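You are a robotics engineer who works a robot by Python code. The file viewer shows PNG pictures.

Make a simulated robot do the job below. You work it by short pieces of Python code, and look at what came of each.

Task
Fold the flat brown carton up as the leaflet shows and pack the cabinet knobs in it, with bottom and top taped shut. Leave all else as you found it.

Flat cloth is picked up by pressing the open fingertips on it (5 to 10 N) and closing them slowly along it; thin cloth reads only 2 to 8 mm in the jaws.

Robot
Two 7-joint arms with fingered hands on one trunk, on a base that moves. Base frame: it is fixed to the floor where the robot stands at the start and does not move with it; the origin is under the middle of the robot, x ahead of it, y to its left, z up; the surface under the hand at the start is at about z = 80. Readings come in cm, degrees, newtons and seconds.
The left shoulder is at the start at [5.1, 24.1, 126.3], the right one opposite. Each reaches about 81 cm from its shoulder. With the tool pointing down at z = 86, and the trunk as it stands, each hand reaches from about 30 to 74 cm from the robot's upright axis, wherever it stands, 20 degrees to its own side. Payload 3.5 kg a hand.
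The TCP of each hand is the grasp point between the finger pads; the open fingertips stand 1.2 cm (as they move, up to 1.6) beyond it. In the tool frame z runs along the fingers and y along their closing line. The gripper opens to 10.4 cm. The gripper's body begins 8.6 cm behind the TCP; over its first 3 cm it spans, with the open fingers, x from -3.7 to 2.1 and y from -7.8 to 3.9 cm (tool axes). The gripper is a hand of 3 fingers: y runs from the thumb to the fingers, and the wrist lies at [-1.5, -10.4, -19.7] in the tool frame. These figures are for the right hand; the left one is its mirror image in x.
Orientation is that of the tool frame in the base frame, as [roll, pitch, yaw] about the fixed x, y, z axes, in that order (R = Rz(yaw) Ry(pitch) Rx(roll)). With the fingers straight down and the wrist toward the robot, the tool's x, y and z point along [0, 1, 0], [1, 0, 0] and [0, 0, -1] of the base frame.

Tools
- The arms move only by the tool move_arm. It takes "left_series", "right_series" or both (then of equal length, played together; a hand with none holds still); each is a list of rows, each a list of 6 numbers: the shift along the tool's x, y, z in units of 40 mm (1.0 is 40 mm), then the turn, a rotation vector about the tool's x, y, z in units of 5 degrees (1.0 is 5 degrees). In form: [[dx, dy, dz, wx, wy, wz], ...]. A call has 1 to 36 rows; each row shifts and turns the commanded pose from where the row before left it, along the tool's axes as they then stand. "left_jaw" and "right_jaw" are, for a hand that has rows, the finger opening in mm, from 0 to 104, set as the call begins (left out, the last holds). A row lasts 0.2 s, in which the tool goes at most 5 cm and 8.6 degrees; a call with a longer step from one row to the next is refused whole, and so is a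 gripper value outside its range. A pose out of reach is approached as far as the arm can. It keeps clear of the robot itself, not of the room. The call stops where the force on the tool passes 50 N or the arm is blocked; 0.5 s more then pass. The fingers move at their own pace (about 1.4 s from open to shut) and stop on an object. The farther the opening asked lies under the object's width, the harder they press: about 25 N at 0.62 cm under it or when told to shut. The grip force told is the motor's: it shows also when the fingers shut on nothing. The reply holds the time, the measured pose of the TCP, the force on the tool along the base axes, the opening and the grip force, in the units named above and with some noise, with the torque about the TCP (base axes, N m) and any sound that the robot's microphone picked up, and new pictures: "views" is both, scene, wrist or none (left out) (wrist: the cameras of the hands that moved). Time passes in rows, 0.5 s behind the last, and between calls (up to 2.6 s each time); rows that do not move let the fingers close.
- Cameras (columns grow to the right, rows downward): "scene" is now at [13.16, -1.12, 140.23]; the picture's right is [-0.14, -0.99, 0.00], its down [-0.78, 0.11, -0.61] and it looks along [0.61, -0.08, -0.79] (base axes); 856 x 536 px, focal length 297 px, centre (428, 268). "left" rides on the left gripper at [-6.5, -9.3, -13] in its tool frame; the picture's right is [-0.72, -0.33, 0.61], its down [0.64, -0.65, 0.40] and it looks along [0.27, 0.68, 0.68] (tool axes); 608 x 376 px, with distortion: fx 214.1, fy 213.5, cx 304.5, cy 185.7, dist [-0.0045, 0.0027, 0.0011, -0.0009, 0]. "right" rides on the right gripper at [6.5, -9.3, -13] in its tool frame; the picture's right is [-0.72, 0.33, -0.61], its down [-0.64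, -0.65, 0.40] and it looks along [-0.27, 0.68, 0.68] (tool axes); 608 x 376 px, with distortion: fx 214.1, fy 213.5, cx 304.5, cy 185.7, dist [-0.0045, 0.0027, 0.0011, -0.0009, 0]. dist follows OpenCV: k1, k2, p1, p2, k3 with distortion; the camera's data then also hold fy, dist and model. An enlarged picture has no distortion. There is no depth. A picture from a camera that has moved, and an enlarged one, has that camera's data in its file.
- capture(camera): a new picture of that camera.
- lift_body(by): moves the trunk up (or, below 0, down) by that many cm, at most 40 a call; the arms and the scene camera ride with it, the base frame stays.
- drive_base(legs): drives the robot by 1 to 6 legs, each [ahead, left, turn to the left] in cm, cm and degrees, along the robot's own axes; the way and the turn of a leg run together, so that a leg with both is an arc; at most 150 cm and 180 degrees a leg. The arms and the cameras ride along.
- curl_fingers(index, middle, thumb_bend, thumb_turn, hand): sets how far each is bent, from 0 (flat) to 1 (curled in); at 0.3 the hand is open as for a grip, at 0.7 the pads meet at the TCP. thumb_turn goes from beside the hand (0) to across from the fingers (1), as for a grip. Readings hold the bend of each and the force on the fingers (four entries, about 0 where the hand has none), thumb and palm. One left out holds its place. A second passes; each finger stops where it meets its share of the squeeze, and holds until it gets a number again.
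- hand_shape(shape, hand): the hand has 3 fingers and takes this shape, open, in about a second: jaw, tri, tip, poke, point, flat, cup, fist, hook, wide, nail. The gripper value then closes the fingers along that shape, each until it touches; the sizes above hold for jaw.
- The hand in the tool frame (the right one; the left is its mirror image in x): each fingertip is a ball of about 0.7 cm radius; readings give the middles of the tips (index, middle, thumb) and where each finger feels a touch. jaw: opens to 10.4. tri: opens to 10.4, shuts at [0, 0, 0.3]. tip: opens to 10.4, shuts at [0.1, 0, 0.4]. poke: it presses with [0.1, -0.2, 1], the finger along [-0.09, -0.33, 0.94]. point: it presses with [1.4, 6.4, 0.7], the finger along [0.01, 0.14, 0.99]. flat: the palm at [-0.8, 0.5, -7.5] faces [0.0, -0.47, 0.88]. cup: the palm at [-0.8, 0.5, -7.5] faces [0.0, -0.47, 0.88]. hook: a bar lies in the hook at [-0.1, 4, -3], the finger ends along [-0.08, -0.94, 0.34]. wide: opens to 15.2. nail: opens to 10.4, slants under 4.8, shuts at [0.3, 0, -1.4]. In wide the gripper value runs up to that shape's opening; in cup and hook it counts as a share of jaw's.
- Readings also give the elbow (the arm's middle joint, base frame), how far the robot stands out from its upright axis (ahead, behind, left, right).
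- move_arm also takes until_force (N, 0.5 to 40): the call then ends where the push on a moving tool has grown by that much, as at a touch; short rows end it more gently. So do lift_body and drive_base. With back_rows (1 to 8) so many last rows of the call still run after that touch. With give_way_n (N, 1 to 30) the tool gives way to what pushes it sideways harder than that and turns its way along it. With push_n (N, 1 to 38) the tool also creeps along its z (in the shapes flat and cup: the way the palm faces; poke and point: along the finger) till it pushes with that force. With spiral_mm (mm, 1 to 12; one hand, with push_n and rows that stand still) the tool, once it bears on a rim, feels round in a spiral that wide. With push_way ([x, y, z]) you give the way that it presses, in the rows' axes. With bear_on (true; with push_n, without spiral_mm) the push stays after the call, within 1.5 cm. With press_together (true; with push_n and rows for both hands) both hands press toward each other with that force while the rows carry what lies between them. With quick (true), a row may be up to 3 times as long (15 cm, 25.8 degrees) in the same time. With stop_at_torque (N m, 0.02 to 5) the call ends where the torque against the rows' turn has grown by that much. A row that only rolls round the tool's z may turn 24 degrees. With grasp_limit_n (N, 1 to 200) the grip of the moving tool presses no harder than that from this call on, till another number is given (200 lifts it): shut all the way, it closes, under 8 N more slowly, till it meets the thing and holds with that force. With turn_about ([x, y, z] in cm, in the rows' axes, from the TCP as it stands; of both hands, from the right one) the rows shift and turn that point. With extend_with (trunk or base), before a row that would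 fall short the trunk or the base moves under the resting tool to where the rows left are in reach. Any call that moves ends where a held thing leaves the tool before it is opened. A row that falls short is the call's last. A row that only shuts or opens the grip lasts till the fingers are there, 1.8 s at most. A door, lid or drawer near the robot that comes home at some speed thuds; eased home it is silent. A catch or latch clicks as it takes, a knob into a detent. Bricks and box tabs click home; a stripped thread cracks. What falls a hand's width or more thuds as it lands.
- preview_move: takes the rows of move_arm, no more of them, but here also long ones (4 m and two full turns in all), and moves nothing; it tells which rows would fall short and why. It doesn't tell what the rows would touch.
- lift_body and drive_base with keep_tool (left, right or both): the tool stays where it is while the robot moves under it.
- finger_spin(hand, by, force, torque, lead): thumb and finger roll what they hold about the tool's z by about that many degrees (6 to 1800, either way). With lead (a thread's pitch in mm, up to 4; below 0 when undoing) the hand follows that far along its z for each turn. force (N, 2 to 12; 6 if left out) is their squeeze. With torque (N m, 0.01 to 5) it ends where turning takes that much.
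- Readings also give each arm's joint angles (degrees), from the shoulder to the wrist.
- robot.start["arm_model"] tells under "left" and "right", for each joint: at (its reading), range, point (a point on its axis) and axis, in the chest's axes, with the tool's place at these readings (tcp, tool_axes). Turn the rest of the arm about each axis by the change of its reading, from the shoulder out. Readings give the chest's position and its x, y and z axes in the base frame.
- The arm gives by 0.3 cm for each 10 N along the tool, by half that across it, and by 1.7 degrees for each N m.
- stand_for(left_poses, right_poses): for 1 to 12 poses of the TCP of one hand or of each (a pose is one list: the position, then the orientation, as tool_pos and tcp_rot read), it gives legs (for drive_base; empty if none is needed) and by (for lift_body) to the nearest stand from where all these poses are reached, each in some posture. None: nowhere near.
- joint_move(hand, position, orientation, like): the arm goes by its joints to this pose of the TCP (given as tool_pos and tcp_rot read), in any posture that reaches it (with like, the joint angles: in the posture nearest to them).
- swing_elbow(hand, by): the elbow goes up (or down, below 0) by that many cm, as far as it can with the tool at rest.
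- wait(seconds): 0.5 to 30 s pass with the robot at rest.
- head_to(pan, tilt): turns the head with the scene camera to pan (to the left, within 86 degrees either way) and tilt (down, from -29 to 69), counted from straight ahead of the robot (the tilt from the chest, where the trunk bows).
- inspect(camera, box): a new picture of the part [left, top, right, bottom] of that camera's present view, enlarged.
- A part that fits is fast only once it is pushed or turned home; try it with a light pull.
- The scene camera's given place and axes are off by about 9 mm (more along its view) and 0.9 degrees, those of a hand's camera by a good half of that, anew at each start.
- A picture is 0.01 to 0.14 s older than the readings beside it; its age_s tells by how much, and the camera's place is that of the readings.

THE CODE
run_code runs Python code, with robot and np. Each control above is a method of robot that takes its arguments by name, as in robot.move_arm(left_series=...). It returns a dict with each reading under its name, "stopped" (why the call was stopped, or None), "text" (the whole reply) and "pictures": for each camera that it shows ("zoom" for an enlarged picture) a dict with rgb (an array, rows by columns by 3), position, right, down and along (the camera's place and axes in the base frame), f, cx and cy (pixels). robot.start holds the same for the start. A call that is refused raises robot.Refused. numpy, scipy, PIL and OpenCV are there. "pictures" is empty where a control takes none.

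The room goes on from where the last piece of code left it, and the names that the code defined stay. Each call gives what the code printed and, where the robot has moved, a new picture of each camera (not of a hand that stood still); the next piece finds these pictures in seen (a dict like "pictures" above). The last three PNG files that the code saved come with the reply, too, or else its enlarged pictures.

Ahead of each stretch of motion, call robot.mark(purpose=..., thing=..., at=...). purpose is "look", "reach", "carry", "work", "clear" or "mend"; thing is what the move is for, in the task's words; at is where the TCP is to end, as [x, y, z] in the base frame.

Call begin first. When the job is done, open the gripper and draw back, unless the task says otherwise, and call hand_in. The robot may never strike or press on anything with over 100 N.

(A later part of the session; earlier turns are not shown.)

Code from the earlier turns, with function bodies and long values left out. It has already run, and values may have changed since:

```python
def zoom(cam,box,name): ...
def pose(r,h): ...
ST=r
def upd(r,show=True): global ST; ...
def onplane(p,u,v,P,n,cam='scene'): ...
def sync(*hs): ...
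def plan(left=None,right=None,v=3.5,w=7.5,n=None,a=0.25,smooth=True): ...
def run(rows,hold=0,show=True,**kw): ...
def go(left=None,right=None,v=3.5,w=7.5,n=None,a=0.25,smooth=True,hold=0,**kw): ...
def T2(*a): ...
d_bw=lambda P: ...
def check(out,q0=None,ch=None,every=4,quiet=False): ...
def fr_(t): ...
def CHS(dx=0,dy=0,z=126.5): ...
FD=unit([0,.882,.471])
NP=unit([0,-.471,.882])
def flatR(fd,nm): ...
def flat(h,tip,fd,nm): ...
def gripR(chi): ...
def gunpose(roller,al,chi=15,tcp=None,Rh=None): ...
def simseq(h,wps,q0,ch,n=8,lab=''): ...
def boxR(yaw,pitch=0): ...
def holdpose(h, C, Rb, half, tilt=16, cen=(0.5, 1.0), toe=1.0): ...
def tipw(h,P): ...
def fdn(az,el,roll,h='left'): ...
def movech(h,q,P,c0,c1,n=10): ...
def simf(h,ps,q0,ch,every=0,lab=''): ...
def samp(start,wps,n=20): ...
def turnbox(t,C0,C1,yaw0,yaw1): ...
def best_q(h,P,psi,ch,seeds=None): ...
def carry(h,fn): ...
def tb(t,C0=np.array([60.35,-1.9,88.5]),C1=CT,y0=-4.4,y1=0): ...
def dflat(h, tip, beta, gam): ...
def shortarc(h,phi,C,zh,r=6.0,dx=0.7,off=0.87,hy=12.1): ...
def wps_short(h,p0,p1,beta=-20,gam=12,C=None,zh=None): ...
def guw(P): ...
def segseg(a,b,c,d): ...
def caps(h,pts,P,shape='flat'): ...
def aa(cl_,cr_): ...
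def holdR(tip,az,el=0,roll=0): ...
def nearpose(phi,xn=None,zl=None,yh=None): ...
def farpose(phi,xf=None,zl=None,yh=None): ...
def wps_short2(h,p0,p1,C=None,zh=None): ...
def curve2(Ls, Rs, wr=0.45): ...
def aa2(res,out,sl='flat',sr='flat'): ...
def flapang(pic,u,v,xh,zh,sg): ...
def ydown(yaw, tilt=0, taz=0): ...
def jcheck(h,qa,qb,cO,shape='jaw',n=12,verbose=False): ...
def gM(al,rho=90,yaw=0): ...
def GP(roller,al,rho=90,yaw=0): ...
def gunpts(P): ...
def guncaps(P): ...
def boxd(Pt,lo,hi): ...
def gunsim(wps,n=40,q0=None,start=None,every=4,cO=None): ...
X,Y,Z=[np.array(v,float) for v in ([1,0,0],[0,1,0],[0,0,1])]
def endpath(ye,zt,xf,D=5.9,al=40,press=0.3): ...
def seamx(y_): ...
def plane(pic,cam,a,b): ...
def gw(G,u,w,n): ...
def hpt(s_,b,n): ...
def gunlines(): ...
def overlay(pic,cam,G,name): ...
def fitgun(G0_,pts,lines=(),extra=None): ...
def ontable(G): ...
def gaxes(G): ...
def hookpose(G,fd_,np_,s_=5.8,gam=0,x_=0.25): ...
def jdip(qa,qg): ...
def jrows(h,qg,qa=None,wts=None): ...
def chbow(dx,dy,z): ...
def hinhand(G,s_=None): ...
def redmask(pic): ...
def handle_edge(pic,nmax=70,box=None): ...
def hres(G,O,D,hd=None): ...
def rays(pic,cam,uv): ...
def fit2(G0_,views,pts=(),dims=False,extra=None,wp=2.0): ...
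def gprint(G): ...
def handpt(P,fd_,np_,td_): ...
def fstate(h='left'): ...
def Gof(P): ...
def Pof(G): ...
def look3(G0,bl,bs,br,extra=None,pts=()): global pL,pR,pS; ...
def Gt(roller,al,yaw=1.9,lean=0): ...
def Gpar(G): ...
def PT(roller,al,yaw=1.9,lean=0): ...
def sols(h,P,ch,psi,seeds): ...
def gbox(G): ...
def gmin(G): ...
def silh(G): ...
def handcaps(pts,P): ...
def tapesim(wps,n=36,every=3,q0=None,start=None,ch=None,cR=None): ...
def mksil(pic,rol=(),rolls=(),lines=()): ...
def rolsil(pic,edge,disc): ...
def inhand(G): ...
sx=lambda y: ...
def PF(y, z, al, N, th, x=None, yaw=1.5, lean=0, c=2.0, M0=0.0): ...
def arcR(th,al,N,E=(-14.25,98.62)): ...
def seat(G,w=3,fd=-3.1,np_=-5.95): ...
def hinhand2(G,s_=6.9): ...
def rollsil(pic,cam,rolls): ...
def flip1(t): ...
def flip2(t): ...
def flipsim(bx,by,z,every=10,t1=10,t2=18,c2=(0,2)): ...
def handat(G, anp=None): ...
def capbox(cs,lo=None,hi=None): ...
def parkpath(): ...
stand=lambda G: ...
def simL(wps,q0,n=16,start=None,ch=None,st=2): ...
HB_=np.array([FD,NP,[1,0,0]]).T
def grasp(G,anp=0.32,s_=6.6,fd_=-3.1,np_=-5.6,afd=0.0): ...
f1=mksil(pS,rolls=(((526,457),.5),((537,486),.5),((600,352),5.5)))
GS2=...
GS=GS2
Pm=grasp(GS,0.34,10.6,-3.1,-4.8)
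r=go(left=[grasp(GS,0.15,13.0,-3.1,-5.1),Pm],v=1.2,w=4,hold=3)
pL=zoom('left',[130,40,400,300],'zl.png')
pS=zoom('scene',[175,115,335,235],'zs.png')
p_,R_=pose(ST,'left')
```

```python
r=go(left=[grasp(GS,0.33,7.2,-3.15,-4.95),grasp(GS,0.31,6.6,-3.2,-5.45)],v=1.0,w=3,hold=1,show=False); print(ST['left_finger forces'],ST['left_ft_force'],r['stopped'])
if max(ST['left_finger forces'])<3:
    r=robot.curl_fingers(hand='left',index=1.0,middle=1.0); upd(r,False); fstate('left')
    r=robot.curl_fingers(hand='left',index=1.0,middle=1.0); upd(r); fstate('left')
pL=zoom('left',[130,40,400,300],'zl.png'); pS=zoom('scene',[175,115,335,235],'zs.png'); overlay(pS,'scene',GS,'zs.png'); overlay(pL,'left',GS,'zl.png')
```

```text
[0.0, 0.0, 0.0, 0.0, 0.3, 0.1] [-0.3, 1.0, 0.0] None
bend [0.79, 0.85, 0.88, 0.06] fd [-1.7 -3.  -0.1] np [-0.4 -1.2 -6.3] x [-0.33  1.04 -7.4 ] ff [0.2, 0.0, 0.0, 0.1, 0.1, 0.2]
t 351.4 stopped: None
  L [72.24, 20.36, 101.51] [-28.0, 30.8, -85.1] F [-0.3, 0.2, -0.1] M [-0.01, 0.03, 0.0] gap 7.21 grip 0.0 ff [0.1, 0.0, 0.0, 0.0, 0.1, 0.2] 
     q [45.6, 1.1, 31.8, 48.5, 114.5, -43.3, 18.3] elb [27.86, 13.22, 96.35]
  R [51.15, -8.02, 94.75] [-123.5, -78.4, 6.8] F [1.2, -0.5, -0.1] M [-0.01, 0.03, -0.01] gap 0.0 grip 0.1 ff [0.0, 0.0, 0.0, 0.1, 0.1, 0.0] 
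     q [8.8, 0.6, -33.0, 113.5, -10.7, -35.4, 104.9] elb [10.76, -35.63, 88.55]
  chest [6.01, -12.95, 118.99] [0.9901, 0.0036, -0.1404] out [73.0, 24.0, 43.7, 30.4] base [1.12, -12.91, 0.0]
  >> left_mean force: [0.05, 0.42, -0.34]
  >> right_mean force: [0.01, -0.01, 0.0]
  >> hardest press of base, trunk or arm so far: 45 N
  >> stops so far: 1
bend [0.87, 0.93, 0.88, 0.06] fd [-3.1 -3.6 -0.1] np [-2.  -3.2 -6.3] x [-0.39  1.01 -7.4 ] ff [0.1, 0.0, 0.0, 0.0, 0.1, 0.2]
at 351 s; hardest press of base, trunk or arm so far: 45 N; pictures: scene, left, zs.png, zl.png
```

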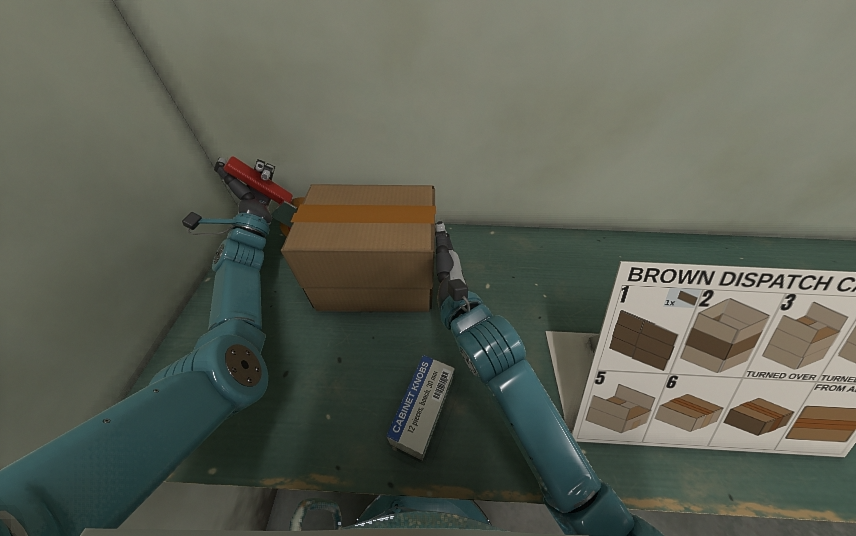

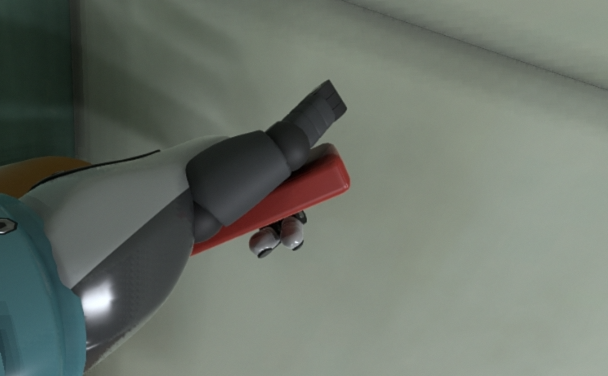

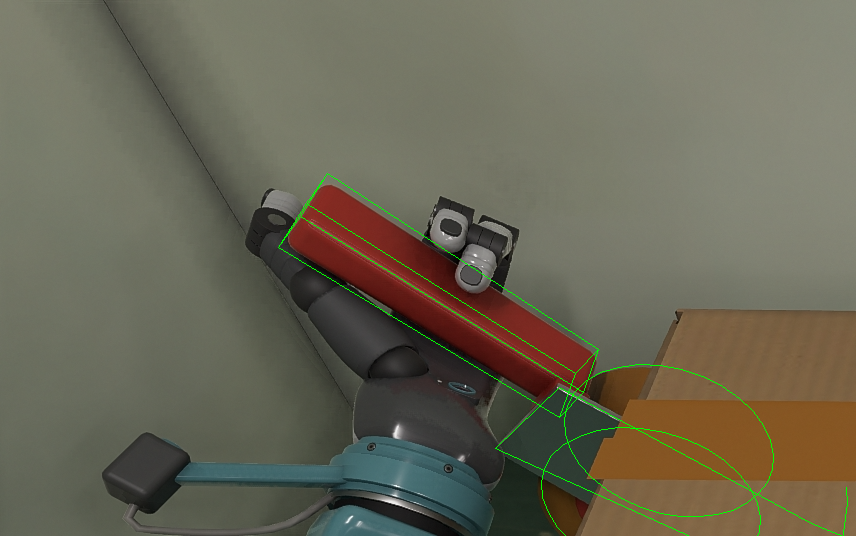

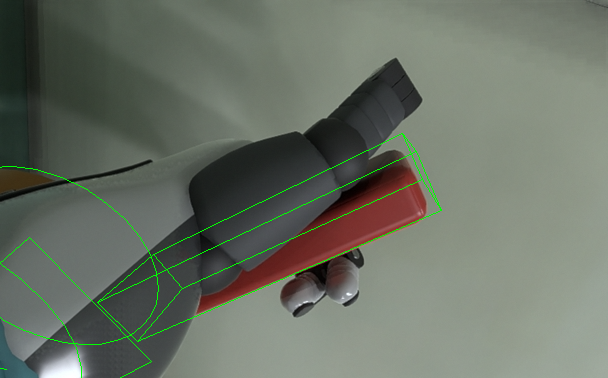

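```python
for k in range(4):
    r=robot.curl_fingers(hand='left',index=1.0,middle=1.0); upd(r,False); fstate('left'); print('   F',ST['left_mean force'],ST['left_moment'],ST['time'])
    if min(ST['left_finger forces'][:2])>9: break
pL=zoom('left',[130,40,400,300],'zl.png'); pS=zoom('scene',[175,115,335,235],'zs.png'); overlay(pS,'scene',GS,'zs.png'); overlay(pL,'left',GS,'zl.png')
```

```text
bend [0.95, 0.98, 0.39, 0.05] fd [-3.5 -3.4 -1.3] np [-3.7 -4.4 -6.2] x [-0.56  1.11 -8.4 ] ff [3.2, 8.1, 0.0, 0.0, 0.1, 6.0]
  touch fd,np,x [[-1.3, -6.6, -0.95], [-3.5, -4.8, 0.91], None]
   F [-0.28, 0.24, 1.12] [0.12, 0.13, 0.01] 352.7
bend [0.96, 0.98, 0.84, 0.04] fd [-3.3 -3.4 -0.4] np [-3.9 -4.4 -6.5] x [-0.36  0.97 -7.49] ff [11.0, 9.4, 0.0, 0.0, 3.9, 8.3]
  touch fd,np,x [[-3.4, -4.3, -0.58], [-3.3, -4.7, 0.88], [-4.6, -5.6, -4.08]]
   F [0.23, 0.55, 2.58] [0.08, 0.02, 0.01] 354.0
at 354 s; hardest press of base, trunk or arm so far: 45 N; pictures: scene, left, zs.png, zl.png
```

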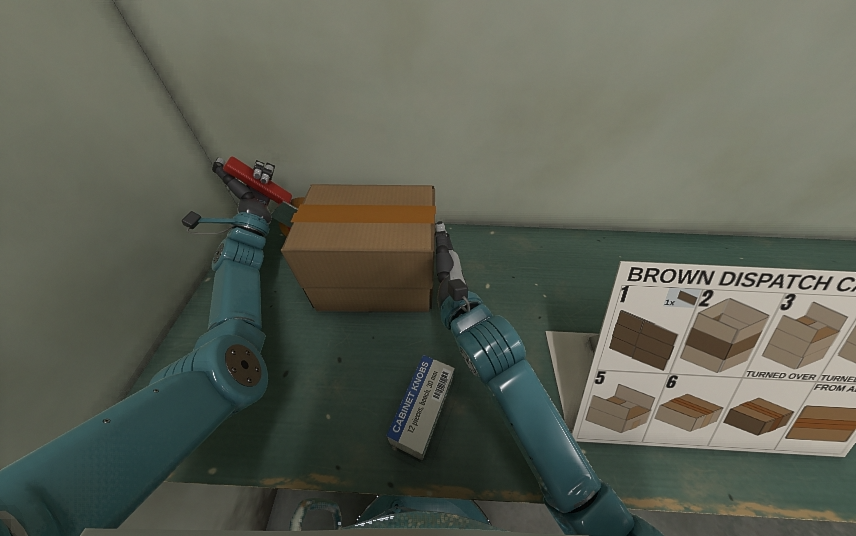

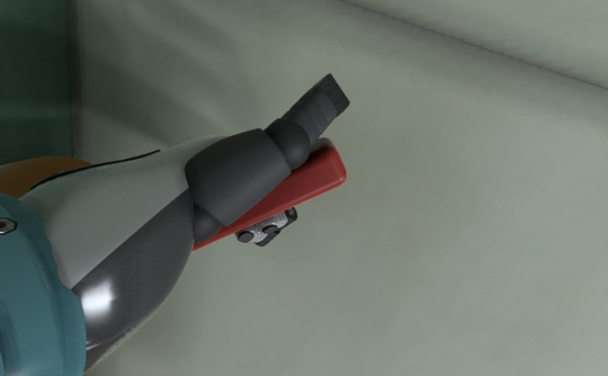

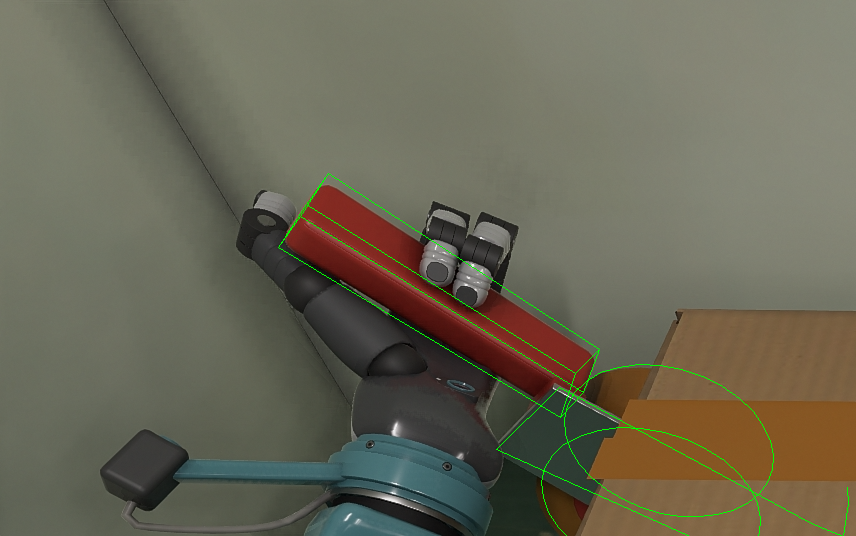

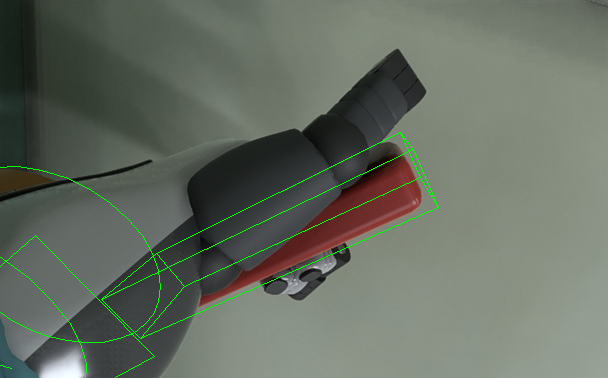

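```python
r=robot.curl_fingers(hand='left',index=1.0,middle=1.0,thumb_turn=0.04); upd(r,False); fstate('left'); print('   F',ST['left_mean force'],ST['left_moment'],ST['time'])
pL=zoom('left',[130,40,400,300],'zl.png'); pS=zoom('scene',[175,115,335,235],'zs.png'); pC=zoom('scene',[270,170,460,320],'zc.png')
G15=fit2(GS,[(pS,'scene',[280,170,600,400]),(pL,'left',[190,130,440,320])],pts=[(pS,'scene',(554,386),(18.11,.34,0))],extra=lambda G:[1*(gw(G,11,5.05,3)[2]-85.45)])
print(Gpar(G15)); inhand(G15); overlay(pS,'scene',G15,'zs.png'); overlay(pL,'left',G15,'zl.png')
```

```text
bend [0.96, 0.98, 0.76, 0.04] fd [-3.3 -3.3 -1.1] np [-4.  -4.5 -6.4] x [-0.56  1.11 -8.13] ff [15.7, 7.3, 0.0, 0.0, 2.7, 11.1]
  touch fd,np,x [[-3.3, -4.5, -0.59], [-3.2, -4.9, 0.99], [-4.6, -5.5, -4.58]]
   F [0.72, 1.16, 2.5] [0.24, -0.03, -0.03] 355.3
n [70, 70] rms [0.21, 0.11] dims 
(array([70.57,  5.02, 81.24]), np.float64(136.1), np.float64(6.8), np.float64(2.6))
2 [-3.16 -7.15  4.45] 6.4 [-3.09 -5.86  0.24] 12 [-3.01 -4.2  -5.11] a [ 0.02  0.29 -0.96] b [-0.06 -0.95 -0.3 ] n [ 1.   -0.06 -0.  ]
at 355 s; hardest press of base, trunk or arm so far: 45 N; pictures: scene, zc.png, zs.png, zl.png
```

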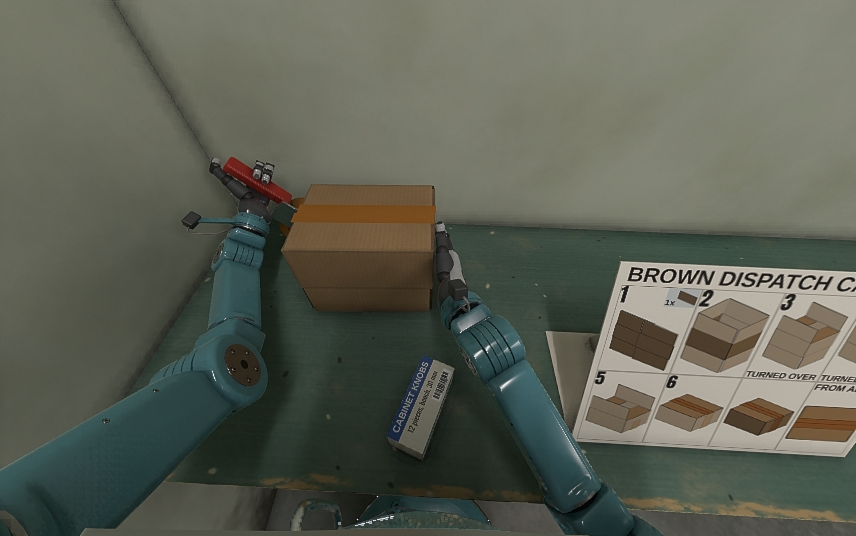

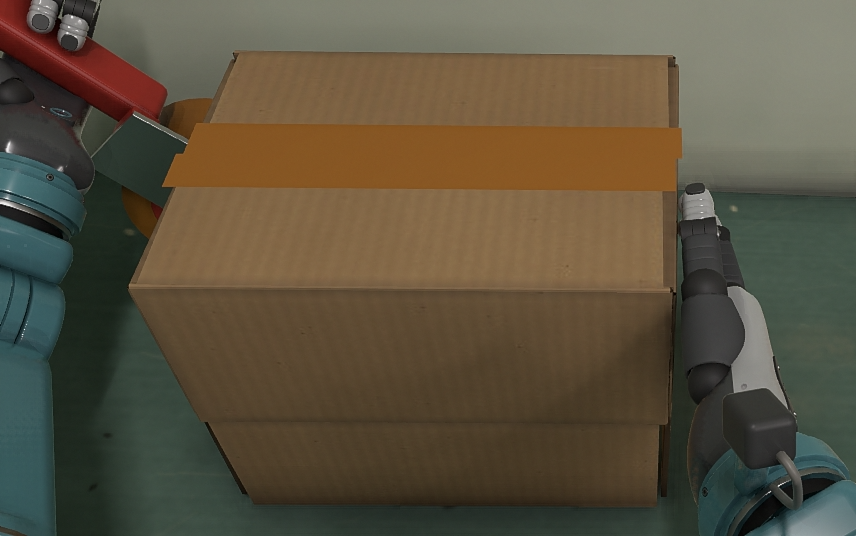

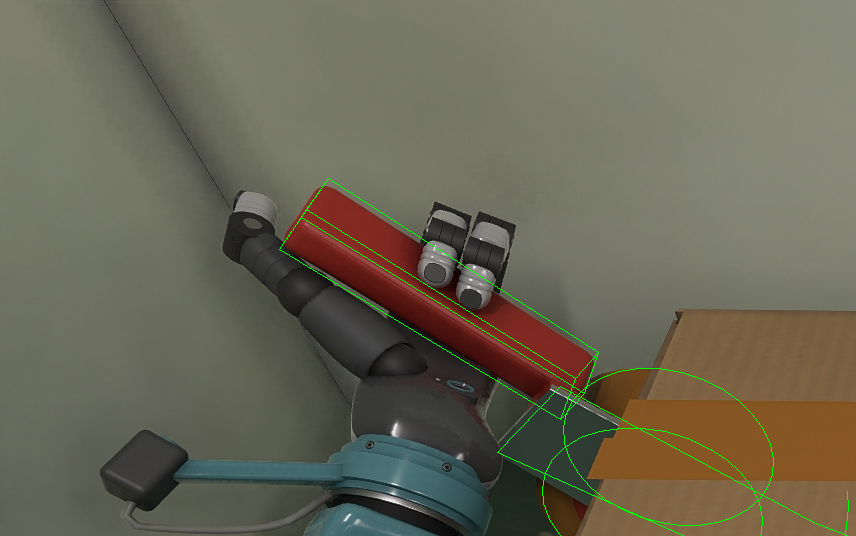

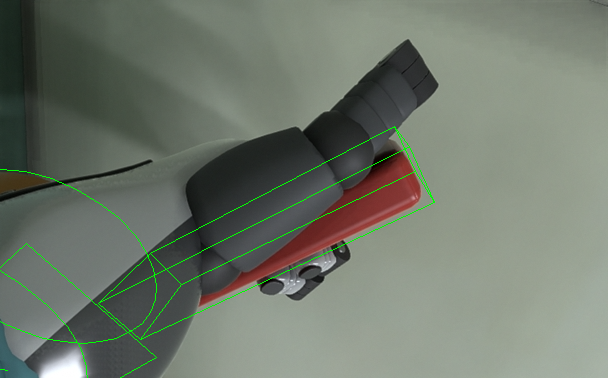

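```python
cs={nm:onplane(pC,*uv,[0,0,98.7],Z) for nm,uv in dict(nl=(129,289),fl=(234,53),fr=(678,58),nr=(675,293),sl=(178,155),sr=(679,159)).items()}
print({k:np.round(v,2).tolist() for k,v in cs.items()})
r=robot.curl_fingers(hand='left',index=1.0,middle=1.0,thumb_bend=0.85,thumb_turn=0.03); upd(r,False); fstate('left'); print('   F',ST['left_mean force'],ST['left_moment'],ST['time'])
sync(); p0_,R0_=pose(ST,'left'); GH=(R0_.T@(G15[0]-p0_),R0_.T@G15[1])
BLO=np.array([48.3,-14.3,80]); BHI=np.array([66.0,10.6,98.8])
wl=[PT([71.2,6.5,84],130,6,1.5),PT([71,12,90],117,6),PT([66,14.3,93],117,4),PT([57.3,13.8,93.8],121,0)]
rows,out=plan(left=wl,v=2.2,w=4); res=check(out,every=2); print([round(float(gbox(Gof(P))),1) for P in out['left']])
```

```text
{'nl': [48.1, 10.7, 98.7], 'fl': [65.64, 10.69, 98.7], 'fr': [66.01, -13.71, 98.7], 'nr': [48.53, -13.61, 98.7], 'sl': [57.13, 11.22, 98.7], 'sr': [57.6, -13.78, 98.7]}
bend [0.96, 1.0, 0.86, 0.03] fd [-3.3 -3.4 -0.3] np [-4.  -4.5 -6.6] x [-0.56  0.85 -7.61] ff [18.3, 21.9, 0.1, 0.1, 11.8, 17.3]
  touch fd,np,x [[-3.3, -4.5, -0.54], [-3.3, -4.8, 0.8], [-4.5, -5.6, -4.28]]
   F [1.71, 0.12, 2.45] [0.1, -0.16, 0.01] 356.2
l 1 [ 72.5  20.  102.5] [ 45   4  25  49 121 -40  17] psi -14 elb [28.  14.3 96.2] wr [53.7 23.8 90.9] 
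l 3 [ 72.9  19.5 104.9] [ 44   7  16  54 125 -35  18] psi -4 elb [27.7 15.9 96.3] wr [54.3 24.2 93.5] 
l 5 [ 73.   19.4 108. ] [ 43  14   6  60 129 -28  21] psi 8 elb [27.1 18.7 96.5] wr [54.4 25.1 96.9] 
l 7 [ 72.9  19.5 111.2] [ 44  19   0  65 126 -24  28] psi 16 elb [27.  21.1 97.4] wr [ 54.3  26.1 100.7] 
l 9 [ 72.8  19.6 114. ] [ 46  25  -6  69 123 -20  34] psi 24 elb [26.9 23.8 98.8] wr [ 54.2  27.1 104. ] 
l 11 [ 70.7  20.8 116.3] [ 44  32  -9  76 123 -17  43] psi 33 elb [25.2 26.9 99.5] wr [ 52.3  28.6 106.3] 
l 13 [ 67.2  22.  117.3] [ 38  39  -8  85 125 -15  48] psi 39 elb [22.1 29.8 99.6] wr [ 49.   30.3 107.3] 
l 15 [ 63.9  22.6 117.4] [ 31  42  -4  92 127 -15  51] psi 42 elb [19.2 31.2 99. ] wr [ 45.9  31.1 107.1] 
l 17 [ 61.   22.9 117.5] [ 24  44   0  98 129 -15  52] psi 44 elb [16.5 32.  98.6] wr [ 43.2  31.5 107. ] 
l 19 [ 59.8  22.9 117.5] [ 21  44   2 100 130 -15  52] psi 44 elb [15.5 32.2 98.4] wr [ 42.2  31.6 106.9] 
left min clearance {'lwall': 0.7, 'leaf': 43.6, 'bwall': 17.7, 'bench': 4.0} max err 0.0 0.0
[1.1, 1.3, 1.5, 1.8, 1.9, 1.9, 2.0, 2.0, 2.1, 2.1, 1.6, 1.1, 2.0, 2.3, 2.4, 2.3, 2.3, 2.1, 2.0, 2.0]
at 356 s; hardest press of base, trunk or arm so far: 45 N; pictures: scene
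```

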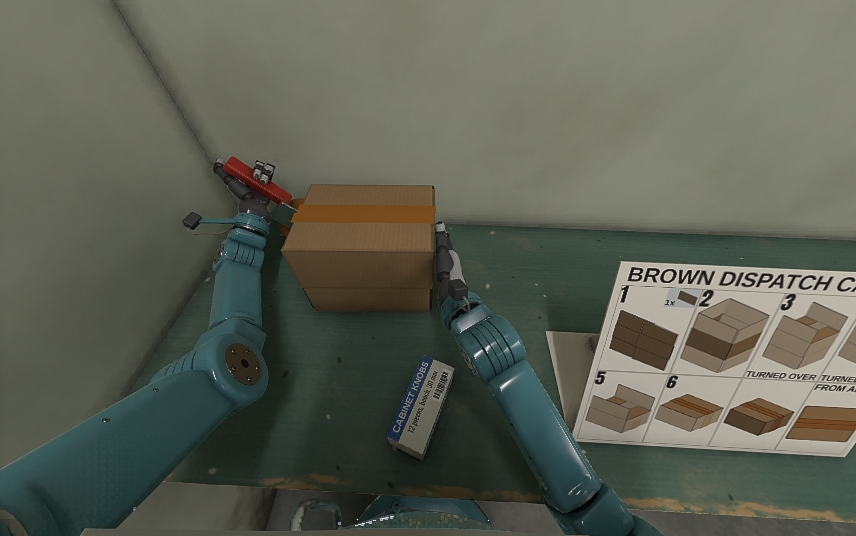

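```python
wl=[PT([71.2,6.5,84],129,6,1.5),PT([71.2,12,90],110,6),PT([66.5,14.3,93],107,4),PT([57.3,13.6,93.8],112,0)]
rows,out=plan(left=wl,v=2.2,w=4); res=check(out,every=2); print([round(float(gbox(Gof(P))),1) for P in out['left']])
robot.mark(purpose='carry',thing='tape gun',at=[float(x) for x in wl[-1][0]])
if max(x[3][3][1] for x in res['left'])<30.5:
    r=run(rows,hold=2); fstate('left')
    pS=zoom('scene',[150,110,330,270],'zs.png'); G16=Gof(pose(ST,'left')); overlay(pS,'scene',G16,'zs.png'); pZ=zoom('scene',[245,195,305,245],'zz.png'); overlay(pZ,'scene',G16,'zz.png')
```

```text
l 1 [ 72.4  20.  102.5] [ 45   4  25  50 121 -40  17] psi -14 elb [27.9 14.3 96.2] wr [53.7 23.8 90.9] 
l 3 [ 72.9  19.4 104.9] [ 44   7  16  54 125 -35  18] psi -4 elb [27.6 15.9 96.2] wr [54.2 24.1 93.5] 
l 5 [ 73.1  18.5 107.8] [ 43  13   6  60 128 -28  21] psi 8 elb [27.1 18.4 96.5] wr [54.5 24.4 96.9] 
l 7 [ 73.2  17.5 110.7] [ 44  18  -1  66 124 -22  27] psi 17 elb [27.  20.6 97.2] wr [ 54.5  24.6 100.5] 
l 9 [ 73.3  16.8 113.4] [ 46  25 -10  70 120 -17  35] psi 27 elb [27.1 23.5 98.8] wr [ 54.6  24.9 104.1] 
l 11 [ 72.8  16.7 115.9] [ 49  33 -18  74 118 -13  43] psi 37 elb [ 26.9  26.7 101. ] wr [ 54.2  25.7 107.3] 
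l 13 [ 69.2  17.5 118.1] [ 48  45 -25  85 118  -7  55] psi 51 elb [ 24.   31.7 103.3] wr [ 50.8  27.2 109.9] 
l 15 [ 65.8  18.1 118.4] [ 41  50 -22  93 120  -6  57] psi 54 elb [ 21.1  33.5 103.1] wr [ 47.6  28.  109.9] 
l 17 [ 62.4  18.5 118.6] [ 32  53 -15 100 122  -6  57] psi 56 elb [ 18.1  34.6 102.6] wr [ 44.5  28.7 109.7] 
l 19 [ 60.1  18.8 118.6] [ 26  53  -9 105 124  -6  57] psi 56 elb [ 16.1  35.1 102.1] wr [ 42.4  29.1 109.5] 
l 20 [ 59.8  18.9 118.6] [ 25  53  -8 105 124  -6  57] psi 56 elb [ 15.9  35.1 102.1] wr [ 42.2  29.1 109.5] 
left min clearance {'lwall': -2.2, 'leaf': 43.6, 'bwall': 17.5, 'bench': 4.0} max err 0.0 0.0
[1.1, 1.3, 1.5, 1.8, 1.9, 1.9, 1.9, 2.1, 2.1, 2.2, 2.3, 1.8, 1.2, 2.1, 2.2, 2.1, 2.0, 2.0, 1.9, 1.8, 1.8]
at 356 s; hardest press of base, trunk or arm so far: 45 N; pictures: none, as the robot has not moved
```

```python
for yw,al in ((0,112),(-5,112),(-5,118)):
    wl=[PT([71.0,6.5,84],129,3,1.5),PT([70.8,12,90],al,yw),PT([66.3,14.5,93],al-2,yw),PT([57.3,13.6,93.8],al+3,0)]
    rows,out=plan(left=wl,v=2.2,w=4); res=check(out,every=4); print([round(float(gbox(Gof(P))),1) for P in out['left']], min(d_bw(P[0]+P[1]@(FD*2.2-NP*4)) for P in out['left']))
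```

```text
l 3 [ 73.3  19.3 104.6] [ 46   8  16  50 126 -38  18] psi -4 elb [28.3 16.3 96.9] wr [54.8 24.6 93.2] 
l 7 [ 73.4  17.9 110.4] [ 47  18   1  60 125 -30  27] psi 15 elb [28.  20.6 98.1] wr [ 55.4  26.1 100. ] 
l 11 [ 72.8  17.5 115.8] [ 50  28 -10  67 119 -26  39] psi 28 elb [ 27.9  25.  100.8] wr [ 55.1  27.8 106.8] 
l 15 [ 65.8  19.5 118.1] [ 38  43 -11  89 118 -17  55] psi 43 elb [ 21.5  31.2 100.6] wr [ 48.1  29.8 109.1] 
l 19 [ 60.1  20.1 118.3] [ 24  49  -4 103 121 -11  60] psi 50 elb [ 16.1  33.7 100.2] wr [ 42.5  29.9 108.7] 
l 20 [ 59.8  20.2 118.3] [ 23  49  -3 104 121 -10  60] psi 50 elb [ 15.8  33.8 100.2] wr [ 42.2  29.9 108.7] 
left min clearance {'lwall': -0.8, 'leaf': 43.7, 'bwall': 16.6, 'bench': 3.9} max err 0.0 0.0
[1.1, 1.3, 1.6, 1.8, 1.8, 1.8, 1.8, 1.9, 1.8, 1.8, 1.8, 1.4, 1.6, 2.5, 2.6, 2.5, 2.4, 2.2, 2.0, 1.9, 1.8] 2.3240911552585573
l 3 [ 73.1  19.4 104.3] [ 46   8  16  50 126 -38  17] psi -4 elb [28.2 16.2 96.8] wr [54.6 24.5 92.8] 
l 7 [ 73.7  18.  109.5] [ 48  17   2  55 128 -34  24] psi 13 elb [28.6 20.3 98.5] wr [55.9 26.4 98.9] 
l 11 [ 73.8  17.  114.6] [ 54  25  -7  57 123 -36  32] psi 23 elb [ 29.7  23.5 101.8] wr [ 57.   28.6 105.4] 
l 15 [ 68.3  18.9 118. ] [ 45  37 -10  78 120 -28  48] psi 36 elb [ 24.8  29.  101. ] wr [ 51.5  30.7 109.2] 
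l 19 [ 62.   20.  118.3] [ 29  46  -5  98 120 -15  58] psi 46 elb [ 18.   32.7 100. ] wr [ 44.5  30.2 108.8] 
l 22 [ 59.8  20.2 118.3] [ 23  49  -3 104 121 -10  60] psi 50 elb [ 15.8  33.7 100.2] wr [ 42.2  29.9 108.7] 
left min clearance {'lwall': -0.8, 'leaf': 43.7, 'bwall': 15.3, 'bench': 3.9} max err 0.0 0.0
[1.1, 1.2, 1.5, 1.7, 1.8, 1.8, 1.8, 1.8, 1.8, 1.8, 1.7, 1.7, 1.5, 1.8, 2.7, 2.9, 2.5, 2.3, 2.2, 2.1, 2.0, 1.9, 1.8] 1.6114956491864518
l 3 [ 73.1  19.2 104.3] [ 45   8  16  50 126 -38  17] psi -4 elb [28.1 16.1 96.7] wr [54.6 24.3 92.8] 
l 7 [ 73.8  19.1 109.9] [ 50  18   2  53 129 -36  25] psi 13 elb [29.  20.6 99.2] wr [56.1 27.5 99.1] 
l 11 [ 73.4  19.9 115.3] [ 55  26  -4  55 125 -38  34] psi 21 elb [ 29.6  24.1 102. ] wr [ 56.6  30.8 105.3] 
l 15 [ 66.8  21.8 117.4] [ 40  36  -4  80 124 -28  48] psi 34 elb [23.1 28.9 99.5] wr [ 49.8  32.2 107.4] 
l 19 [ 60.9  22.6 117.5] [ 24  42   2  98 125 -17  55] psi 41 elb [16.7 31.4 98.1] wr [ 43.3  31.6 106.9] 
l 21 [ 59.8  22.7 117.5] [ 21  43   3 101 125 -15  56] psi 43 elb [15.6 31.8 98. ] wr [ 42.2  31.4 106.9] 
left min clearance {'lwall': -0.3, 'leaf': 43.7, 'bwall': 15.2, 'bench': 3.9} max err 0.0 0.0
[1.1, 1.2, 1.4, 1.7, 1.8, 1.8, 1.9, 1.9, 1.9, 1.8, 1.8, 1.5, 1.9, 2.8, 2.9, 2.5, 2.3, 2.2, 2.1, 1.9, 1.8, 1.8] 1.5017925880148368
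at 356 s; hardest press of base, trunk or arm so far: 45 N; pictures: none, as the robot has not moved
```

```python
wl=[PT([71.0,6.5,84],129,3,1.5),PT([70.8,11.5,89.5],114,0),PT([69.8,13.8,92.3],112,0)]
r=go(left=wl,v=2.2,w=4,show=False); print(r['stopped'],ST['left_joint angles'],ST['left_elbow'],ST['left_finger forces'],ST['left_ft_force'])
if not r['stopped']:
    r=robot.swing_elbow(hand='left',by=-4); upd(r,False); print(ST['left_joint angles'],ST['left_elbow'])
    wl=[PT([66,14.3,93.2],112,0),PT([57.3,13.6,93.8],118,0)]
    rows,out=plan(left=wl,v=2.2,w=4); res=check(out,every=2)
    if max(x[3][3][1] for x in res['left'])<30.5:
        r=run(rows,hold=2); fstate('left')
        pS=zoom('scene',[130,90,330,270],'zs.png'); G16=Gof(pose(ST,'left')); overlay(pS,'scene',G16,'zs.png'); pZ=zoom('scene',[245,195,305,245],'zz.png'); overlay(pZ,'scene',G16,'zz.png')
```

```text
None [50.7, 18.6, 9.2, 68.1, 93.5, -39.0, 50.3] [29.42, 21.42, 99.64] [19.5, 19.9, 0.1, 0.0, 10.7, 21.8] [-0.9, 0.3, -3.8]
[50.8, 18.5, 9.3, 67.9, 93.6, -39.0, 50.1] [28.86, 21.13, 99.59]
l 1 [ 69.8  19.4 117.8] [ 46  21   9  77  92 -38  57] psi 10 elb [27.3 22.3 98.2] wr [ 52.1  29.6 108.7] 
l 3 [ 66.  20. 118.] [ 38  23  11  88  90 -37  65] psi 14 elb [24.1 23.3 96.2] wr [ 48.3  30.  108.6] 
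l 5 [ 62.2  20.8 118. ] [ 31  24  15  97  90 -36  71] psi 16 elb [20.9 24.  94.5] wr [ 44.6  30.4 108.1] 
l 7 [ 59.8  21.4 117.9] [ 26  24  18 102  90 -36  74] psi 17 elb [18.9 24.2 93.7] wr [ 42.2  30.7 107.8] 
left min clearance {'lwall': 1.7, 'leaf': 50.7, 'bwall': 18.4, 'bench': 6.9} max err 0.0 0.0
t 361.5 stopped: None
  L [60.09, 21.46, 117.84] [-25.3, 49.0, -90.7] F [0.1, -0.6, -3.4] M [-0.08, -0.17, 0.02] gap 7.14 grip 35.2 ff [19.0, 19.7, 0.0, 0.0, 10.0, 22.6] 
     q [26.4, 24.0, 17.5, 102.0, 89.5, -36.3, 74.6] elb [19.22, 24.38, 93.74]
  R [51.17, -8.01, 94.73] [-123.5, -78.4, 6.8] F [0.2, 0.2, 0.9] M [0.0, 0.0, 0.01] gap 0.0 grip 0.1 ff [0.0, 0.0, 0.0, 0.0, 0.0, 0.0] 
     q [8.8, 0.6, -33.0, 113.5, -10.7, -35.3, 104.9] elb [10.76, -35.63, 88.55]
  chest [6.04, -12.93, 118.99] [0.9901, 0.0036, -0.1406] out [61.0, 24.0, 49.4, 30.3] base [1.12, -12.91, 0.0]
  >> left_mean force: [0.24, 0.12, -4.31]
  >> left_touch: [[-0.55, -0.81, -5.49], [0.93, -0.69, -5.98], [-4.18, -1.28, -7.12]]
  >> right_mean force: [0.13, -0.26, -0.18]
  >> left joints allow a turn about the tool's z of: [120.0, -120.0]
  >> hardest press of base, trunk or arm so far: 45 N
  >> stops so far: 1
bend [0.96, 1.0, 0.89, 0.04] fd [-3.3 -3.4 -0.3] np [-4.  -4.5 -7.7] x [-0.56  0.93 -7.67] ff [19.0, 19.7, 0.0, 0.0, 10.0, 22.6]
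  touch fd,np,x [[-3.3, -4.5, -0.55], [-3.4, -4.9, 0.93], [-4.5, -5.7, -4.18]]
at 362 s; hardest press of base, trunk or arm so far: 45 N; pictures: scene, left, zs.png, zz.png
```

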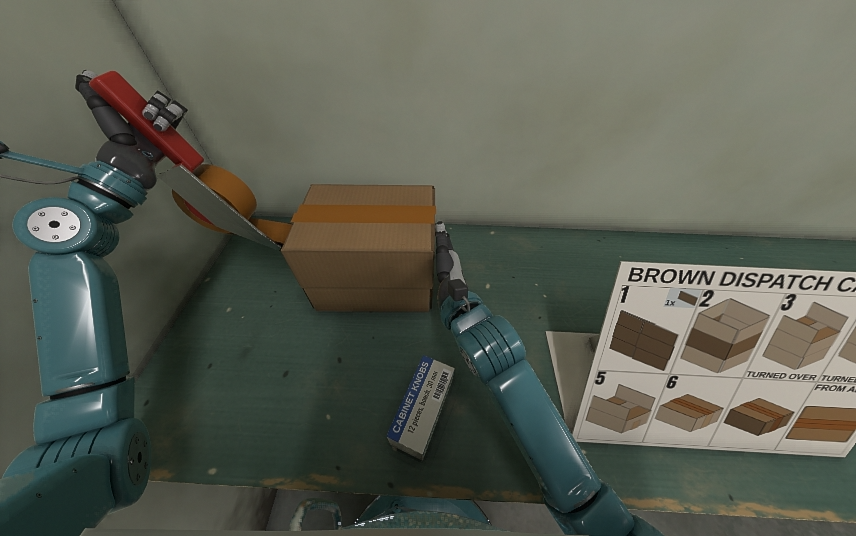

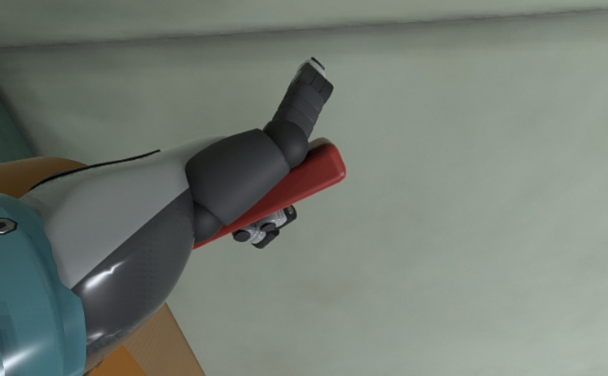

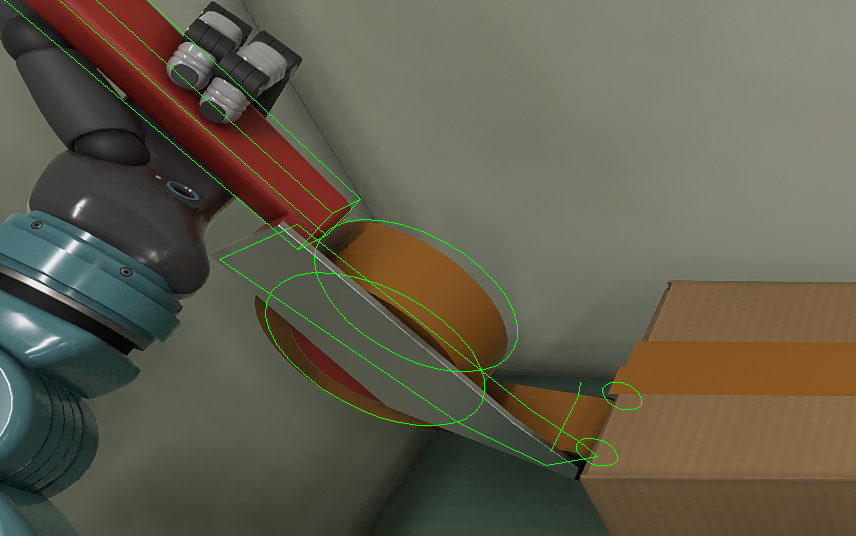

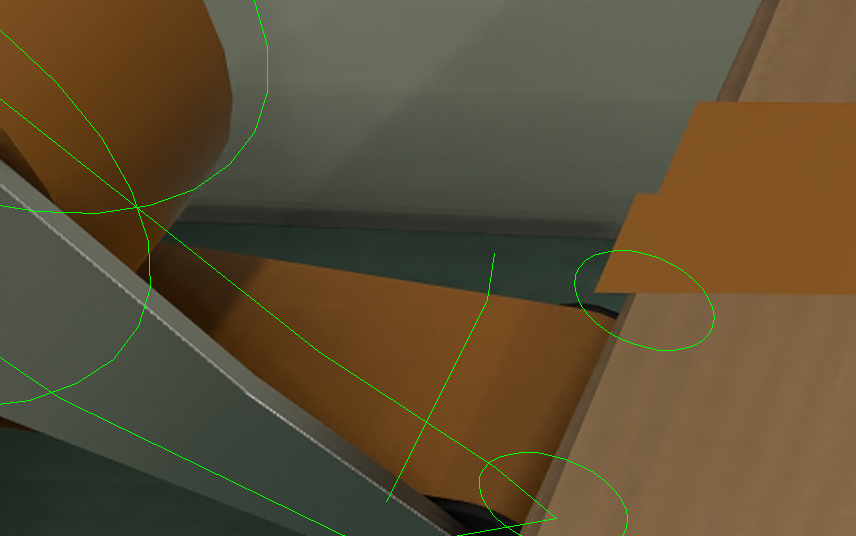

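```python
pS2=zoom('scene',[65,55,225,185],'zs2.png'); pL=zoom('left',[130,40,400,300],'zl.png')
f1=mksil(pS,rolls=(((255,303),.5),((275,348),.5),((330,398),.5),((400,423),.5),((507,342),5.5),((480,280),5.5),((420,238),5.5),((370,222),5.5)))
f2=rolsil(pZ,None,(((440,496),.5),((480,503),.5),((515,522),.5),((575,303),5.7),((612,313),5.7)))
G16f=fit2((G16[0]+[-1,0.5,0],G16[1]),[(pS2,'scene',None),(pL,'left',[190,130,440,320])],pts=[(pS,'scene',(283,223),(18.11,.34,0))],extra=lambda G:f1(G)+f2(G)+seat(G,1.5,-3.1,-5.75))
print(Gpar(G16),Gpar(G16f),np.round(f1(G16f),2),np.round(f2(G16f),2)); inhand(G16f)
overlay(pS,'scene',G16f,'zs.png'); overlay(pZ,'scene',G16f,'zz.png'); overlay(pL,'left',G16f,'zl.png')
```

```text
n [70, 70] rms [0.17, 0.14] dims 
(array([57.3 , 13.72, 93.74]), np.float64(117.8), np.float64(-0.1), np.float64(0.6)) (array([56.29, 14.32, 93.39]), np.float64(116.2), np.float64(-4.6), np.float64(0.9)) [ 0.15 -0.07  0.01 -0.36 -0.27  0.02  0.02  0.11] [ 0.84  0.42 -0.19  0.01 -0.48]
2 [-3.35 -7.31  4.36] 6.4 [-3.11 -5.87  0.21] 12 [-2.8  -4.03 -5.07] a [ 0.06  0.33 -0.94] b [ 0.01 -0.94 -0.33] n [ 1.   -0.01  0.06]
at 362 s; hardest press of base, trunk or arm so far: 45 N; pictures: zs.png, zz.png, zl.png
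```

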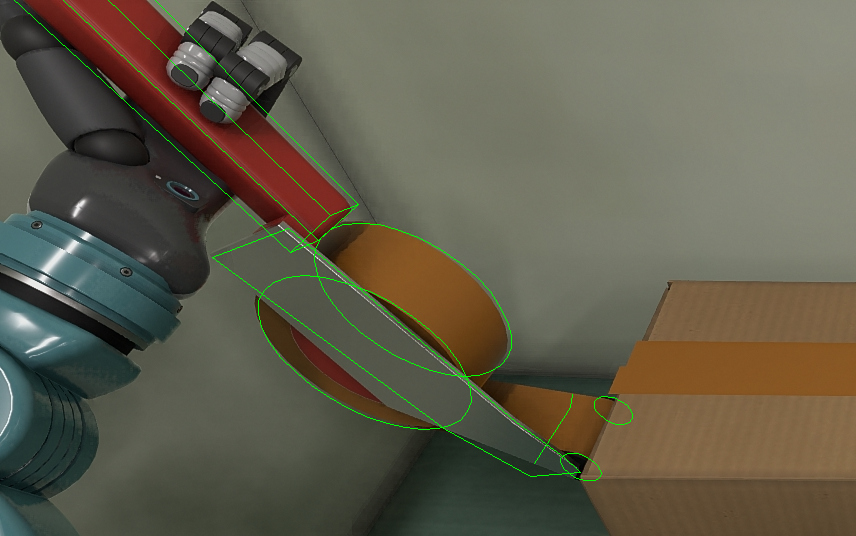

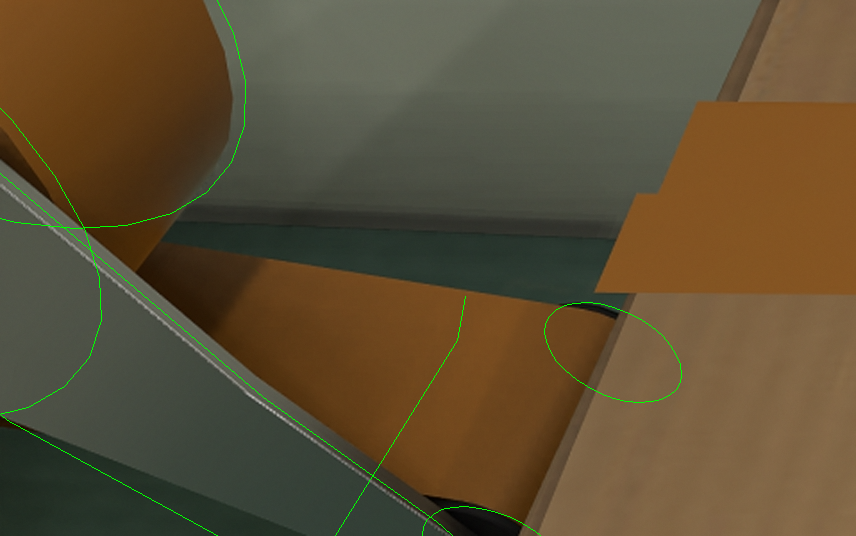

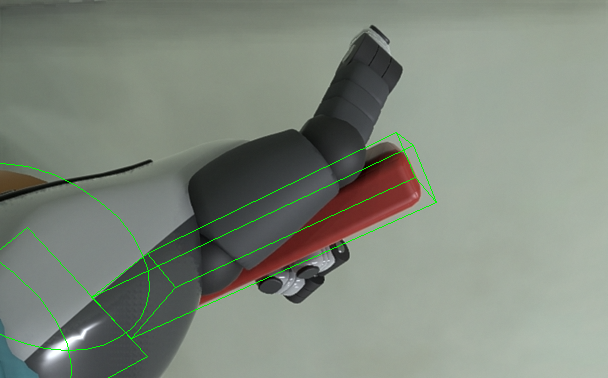

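```python
sync('left'); p0_,R0_=pose(ST,'left'); GH=(R0_.T@(G16f[0]-p0_),R0_.T@G16f[1])
W=PT([57.3,10.3,94.5],123,1.0)
robot.mark(purpose='work',thing='bottom seam of the carton (tape)',at=[float(x) for x in W[0]])
r=go(left=[PT([57.2,12.6,93.7],120,0.8),W],v=0.8,w=2.5,hold=3); fstate('left')
pS=zoom('scene',[130,90,330,270],'zs.png'); G17=Gof(pose(ST,'left')); overlay(pS,'scene',G17,'zs.png'); print(Gpar(G17))
```

```text
t 363.8 stopped: None
  L [60.0, 20.59, 118.15] [-24.3, 43.7, -84.3] F [-0.8, 4.9, -3.5] M [1.01, -0.12, -0.14] gap 7.14 grip 34.3 ff [21.6, 11.7, 0.0, 0.1, 0.2, 34.4] 
     q [24.3, 19.0, 16.1, 107.4, 76.5, -28.7, 85.4] elb [18.44, 21.83, 92.24]
  R [51.28, -8.33, 94.74] [-123.1, -78.5, 5.9] F [0.2, -4.8, 0.2] M [0.07, -0.03, -0.2] gap 9.6 grip 0.1 ff [1.3, 1.2, 0.0, 0.1, 2.5, 0.0] 
     q [8.4, 0.5, -32.7, 113.7, -11.1, -35.2, 105.0] elb [10.5, -35.6, 88.84]
  chest [6.04, -12.94, 118.99] [0.9901, 0.0036, -0.1406] out [60.9, 24.0, 45.7, 30.3] base [1.12, -12.91, 0.0]
  >> left_mean force: [-0.25, 4.28, -4.27]
  >> left_touch: [[-0.64, -0.73, -5.42], [0.73, -0.61, -5.84], -]
  >> right_mean force: [0.35, -3.72, -0.22]
  >> right_touch: [[1.26, 9.41, -1.99], [-1.16, 10.38, -1.5], [2.78, 2.75, -5.91]]
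  >> left joints allow a turn about the tool's z of: [10.0, -140.0]
  >> heard: rip
  >> hardest press of base, trunk or arm so far: 45 N
  >> stops so far: 1
bend [0.96, 0.98, 0.91, 0.02] fd [-3.3 -3.4 -0.2] np [-4.1 -4.5 -7.9] x [-0.46  0.95 -7.5 ] ff [21.6, 11.7, 0.0, 0.1, 0.2, 34.4]
  touch fd,np,x [[-3.2, -4.4, -0.64], [-3.3, -4.9, 0.73], None]
(array([57.42, 10.92, 94.43]), np.float64(121.4), np.float64(1.0), np.float64(-0.2))
at 364 s; hardest press of base, trunk or arm so far: 45 N; pictures: scene, right, left, zs.png
```

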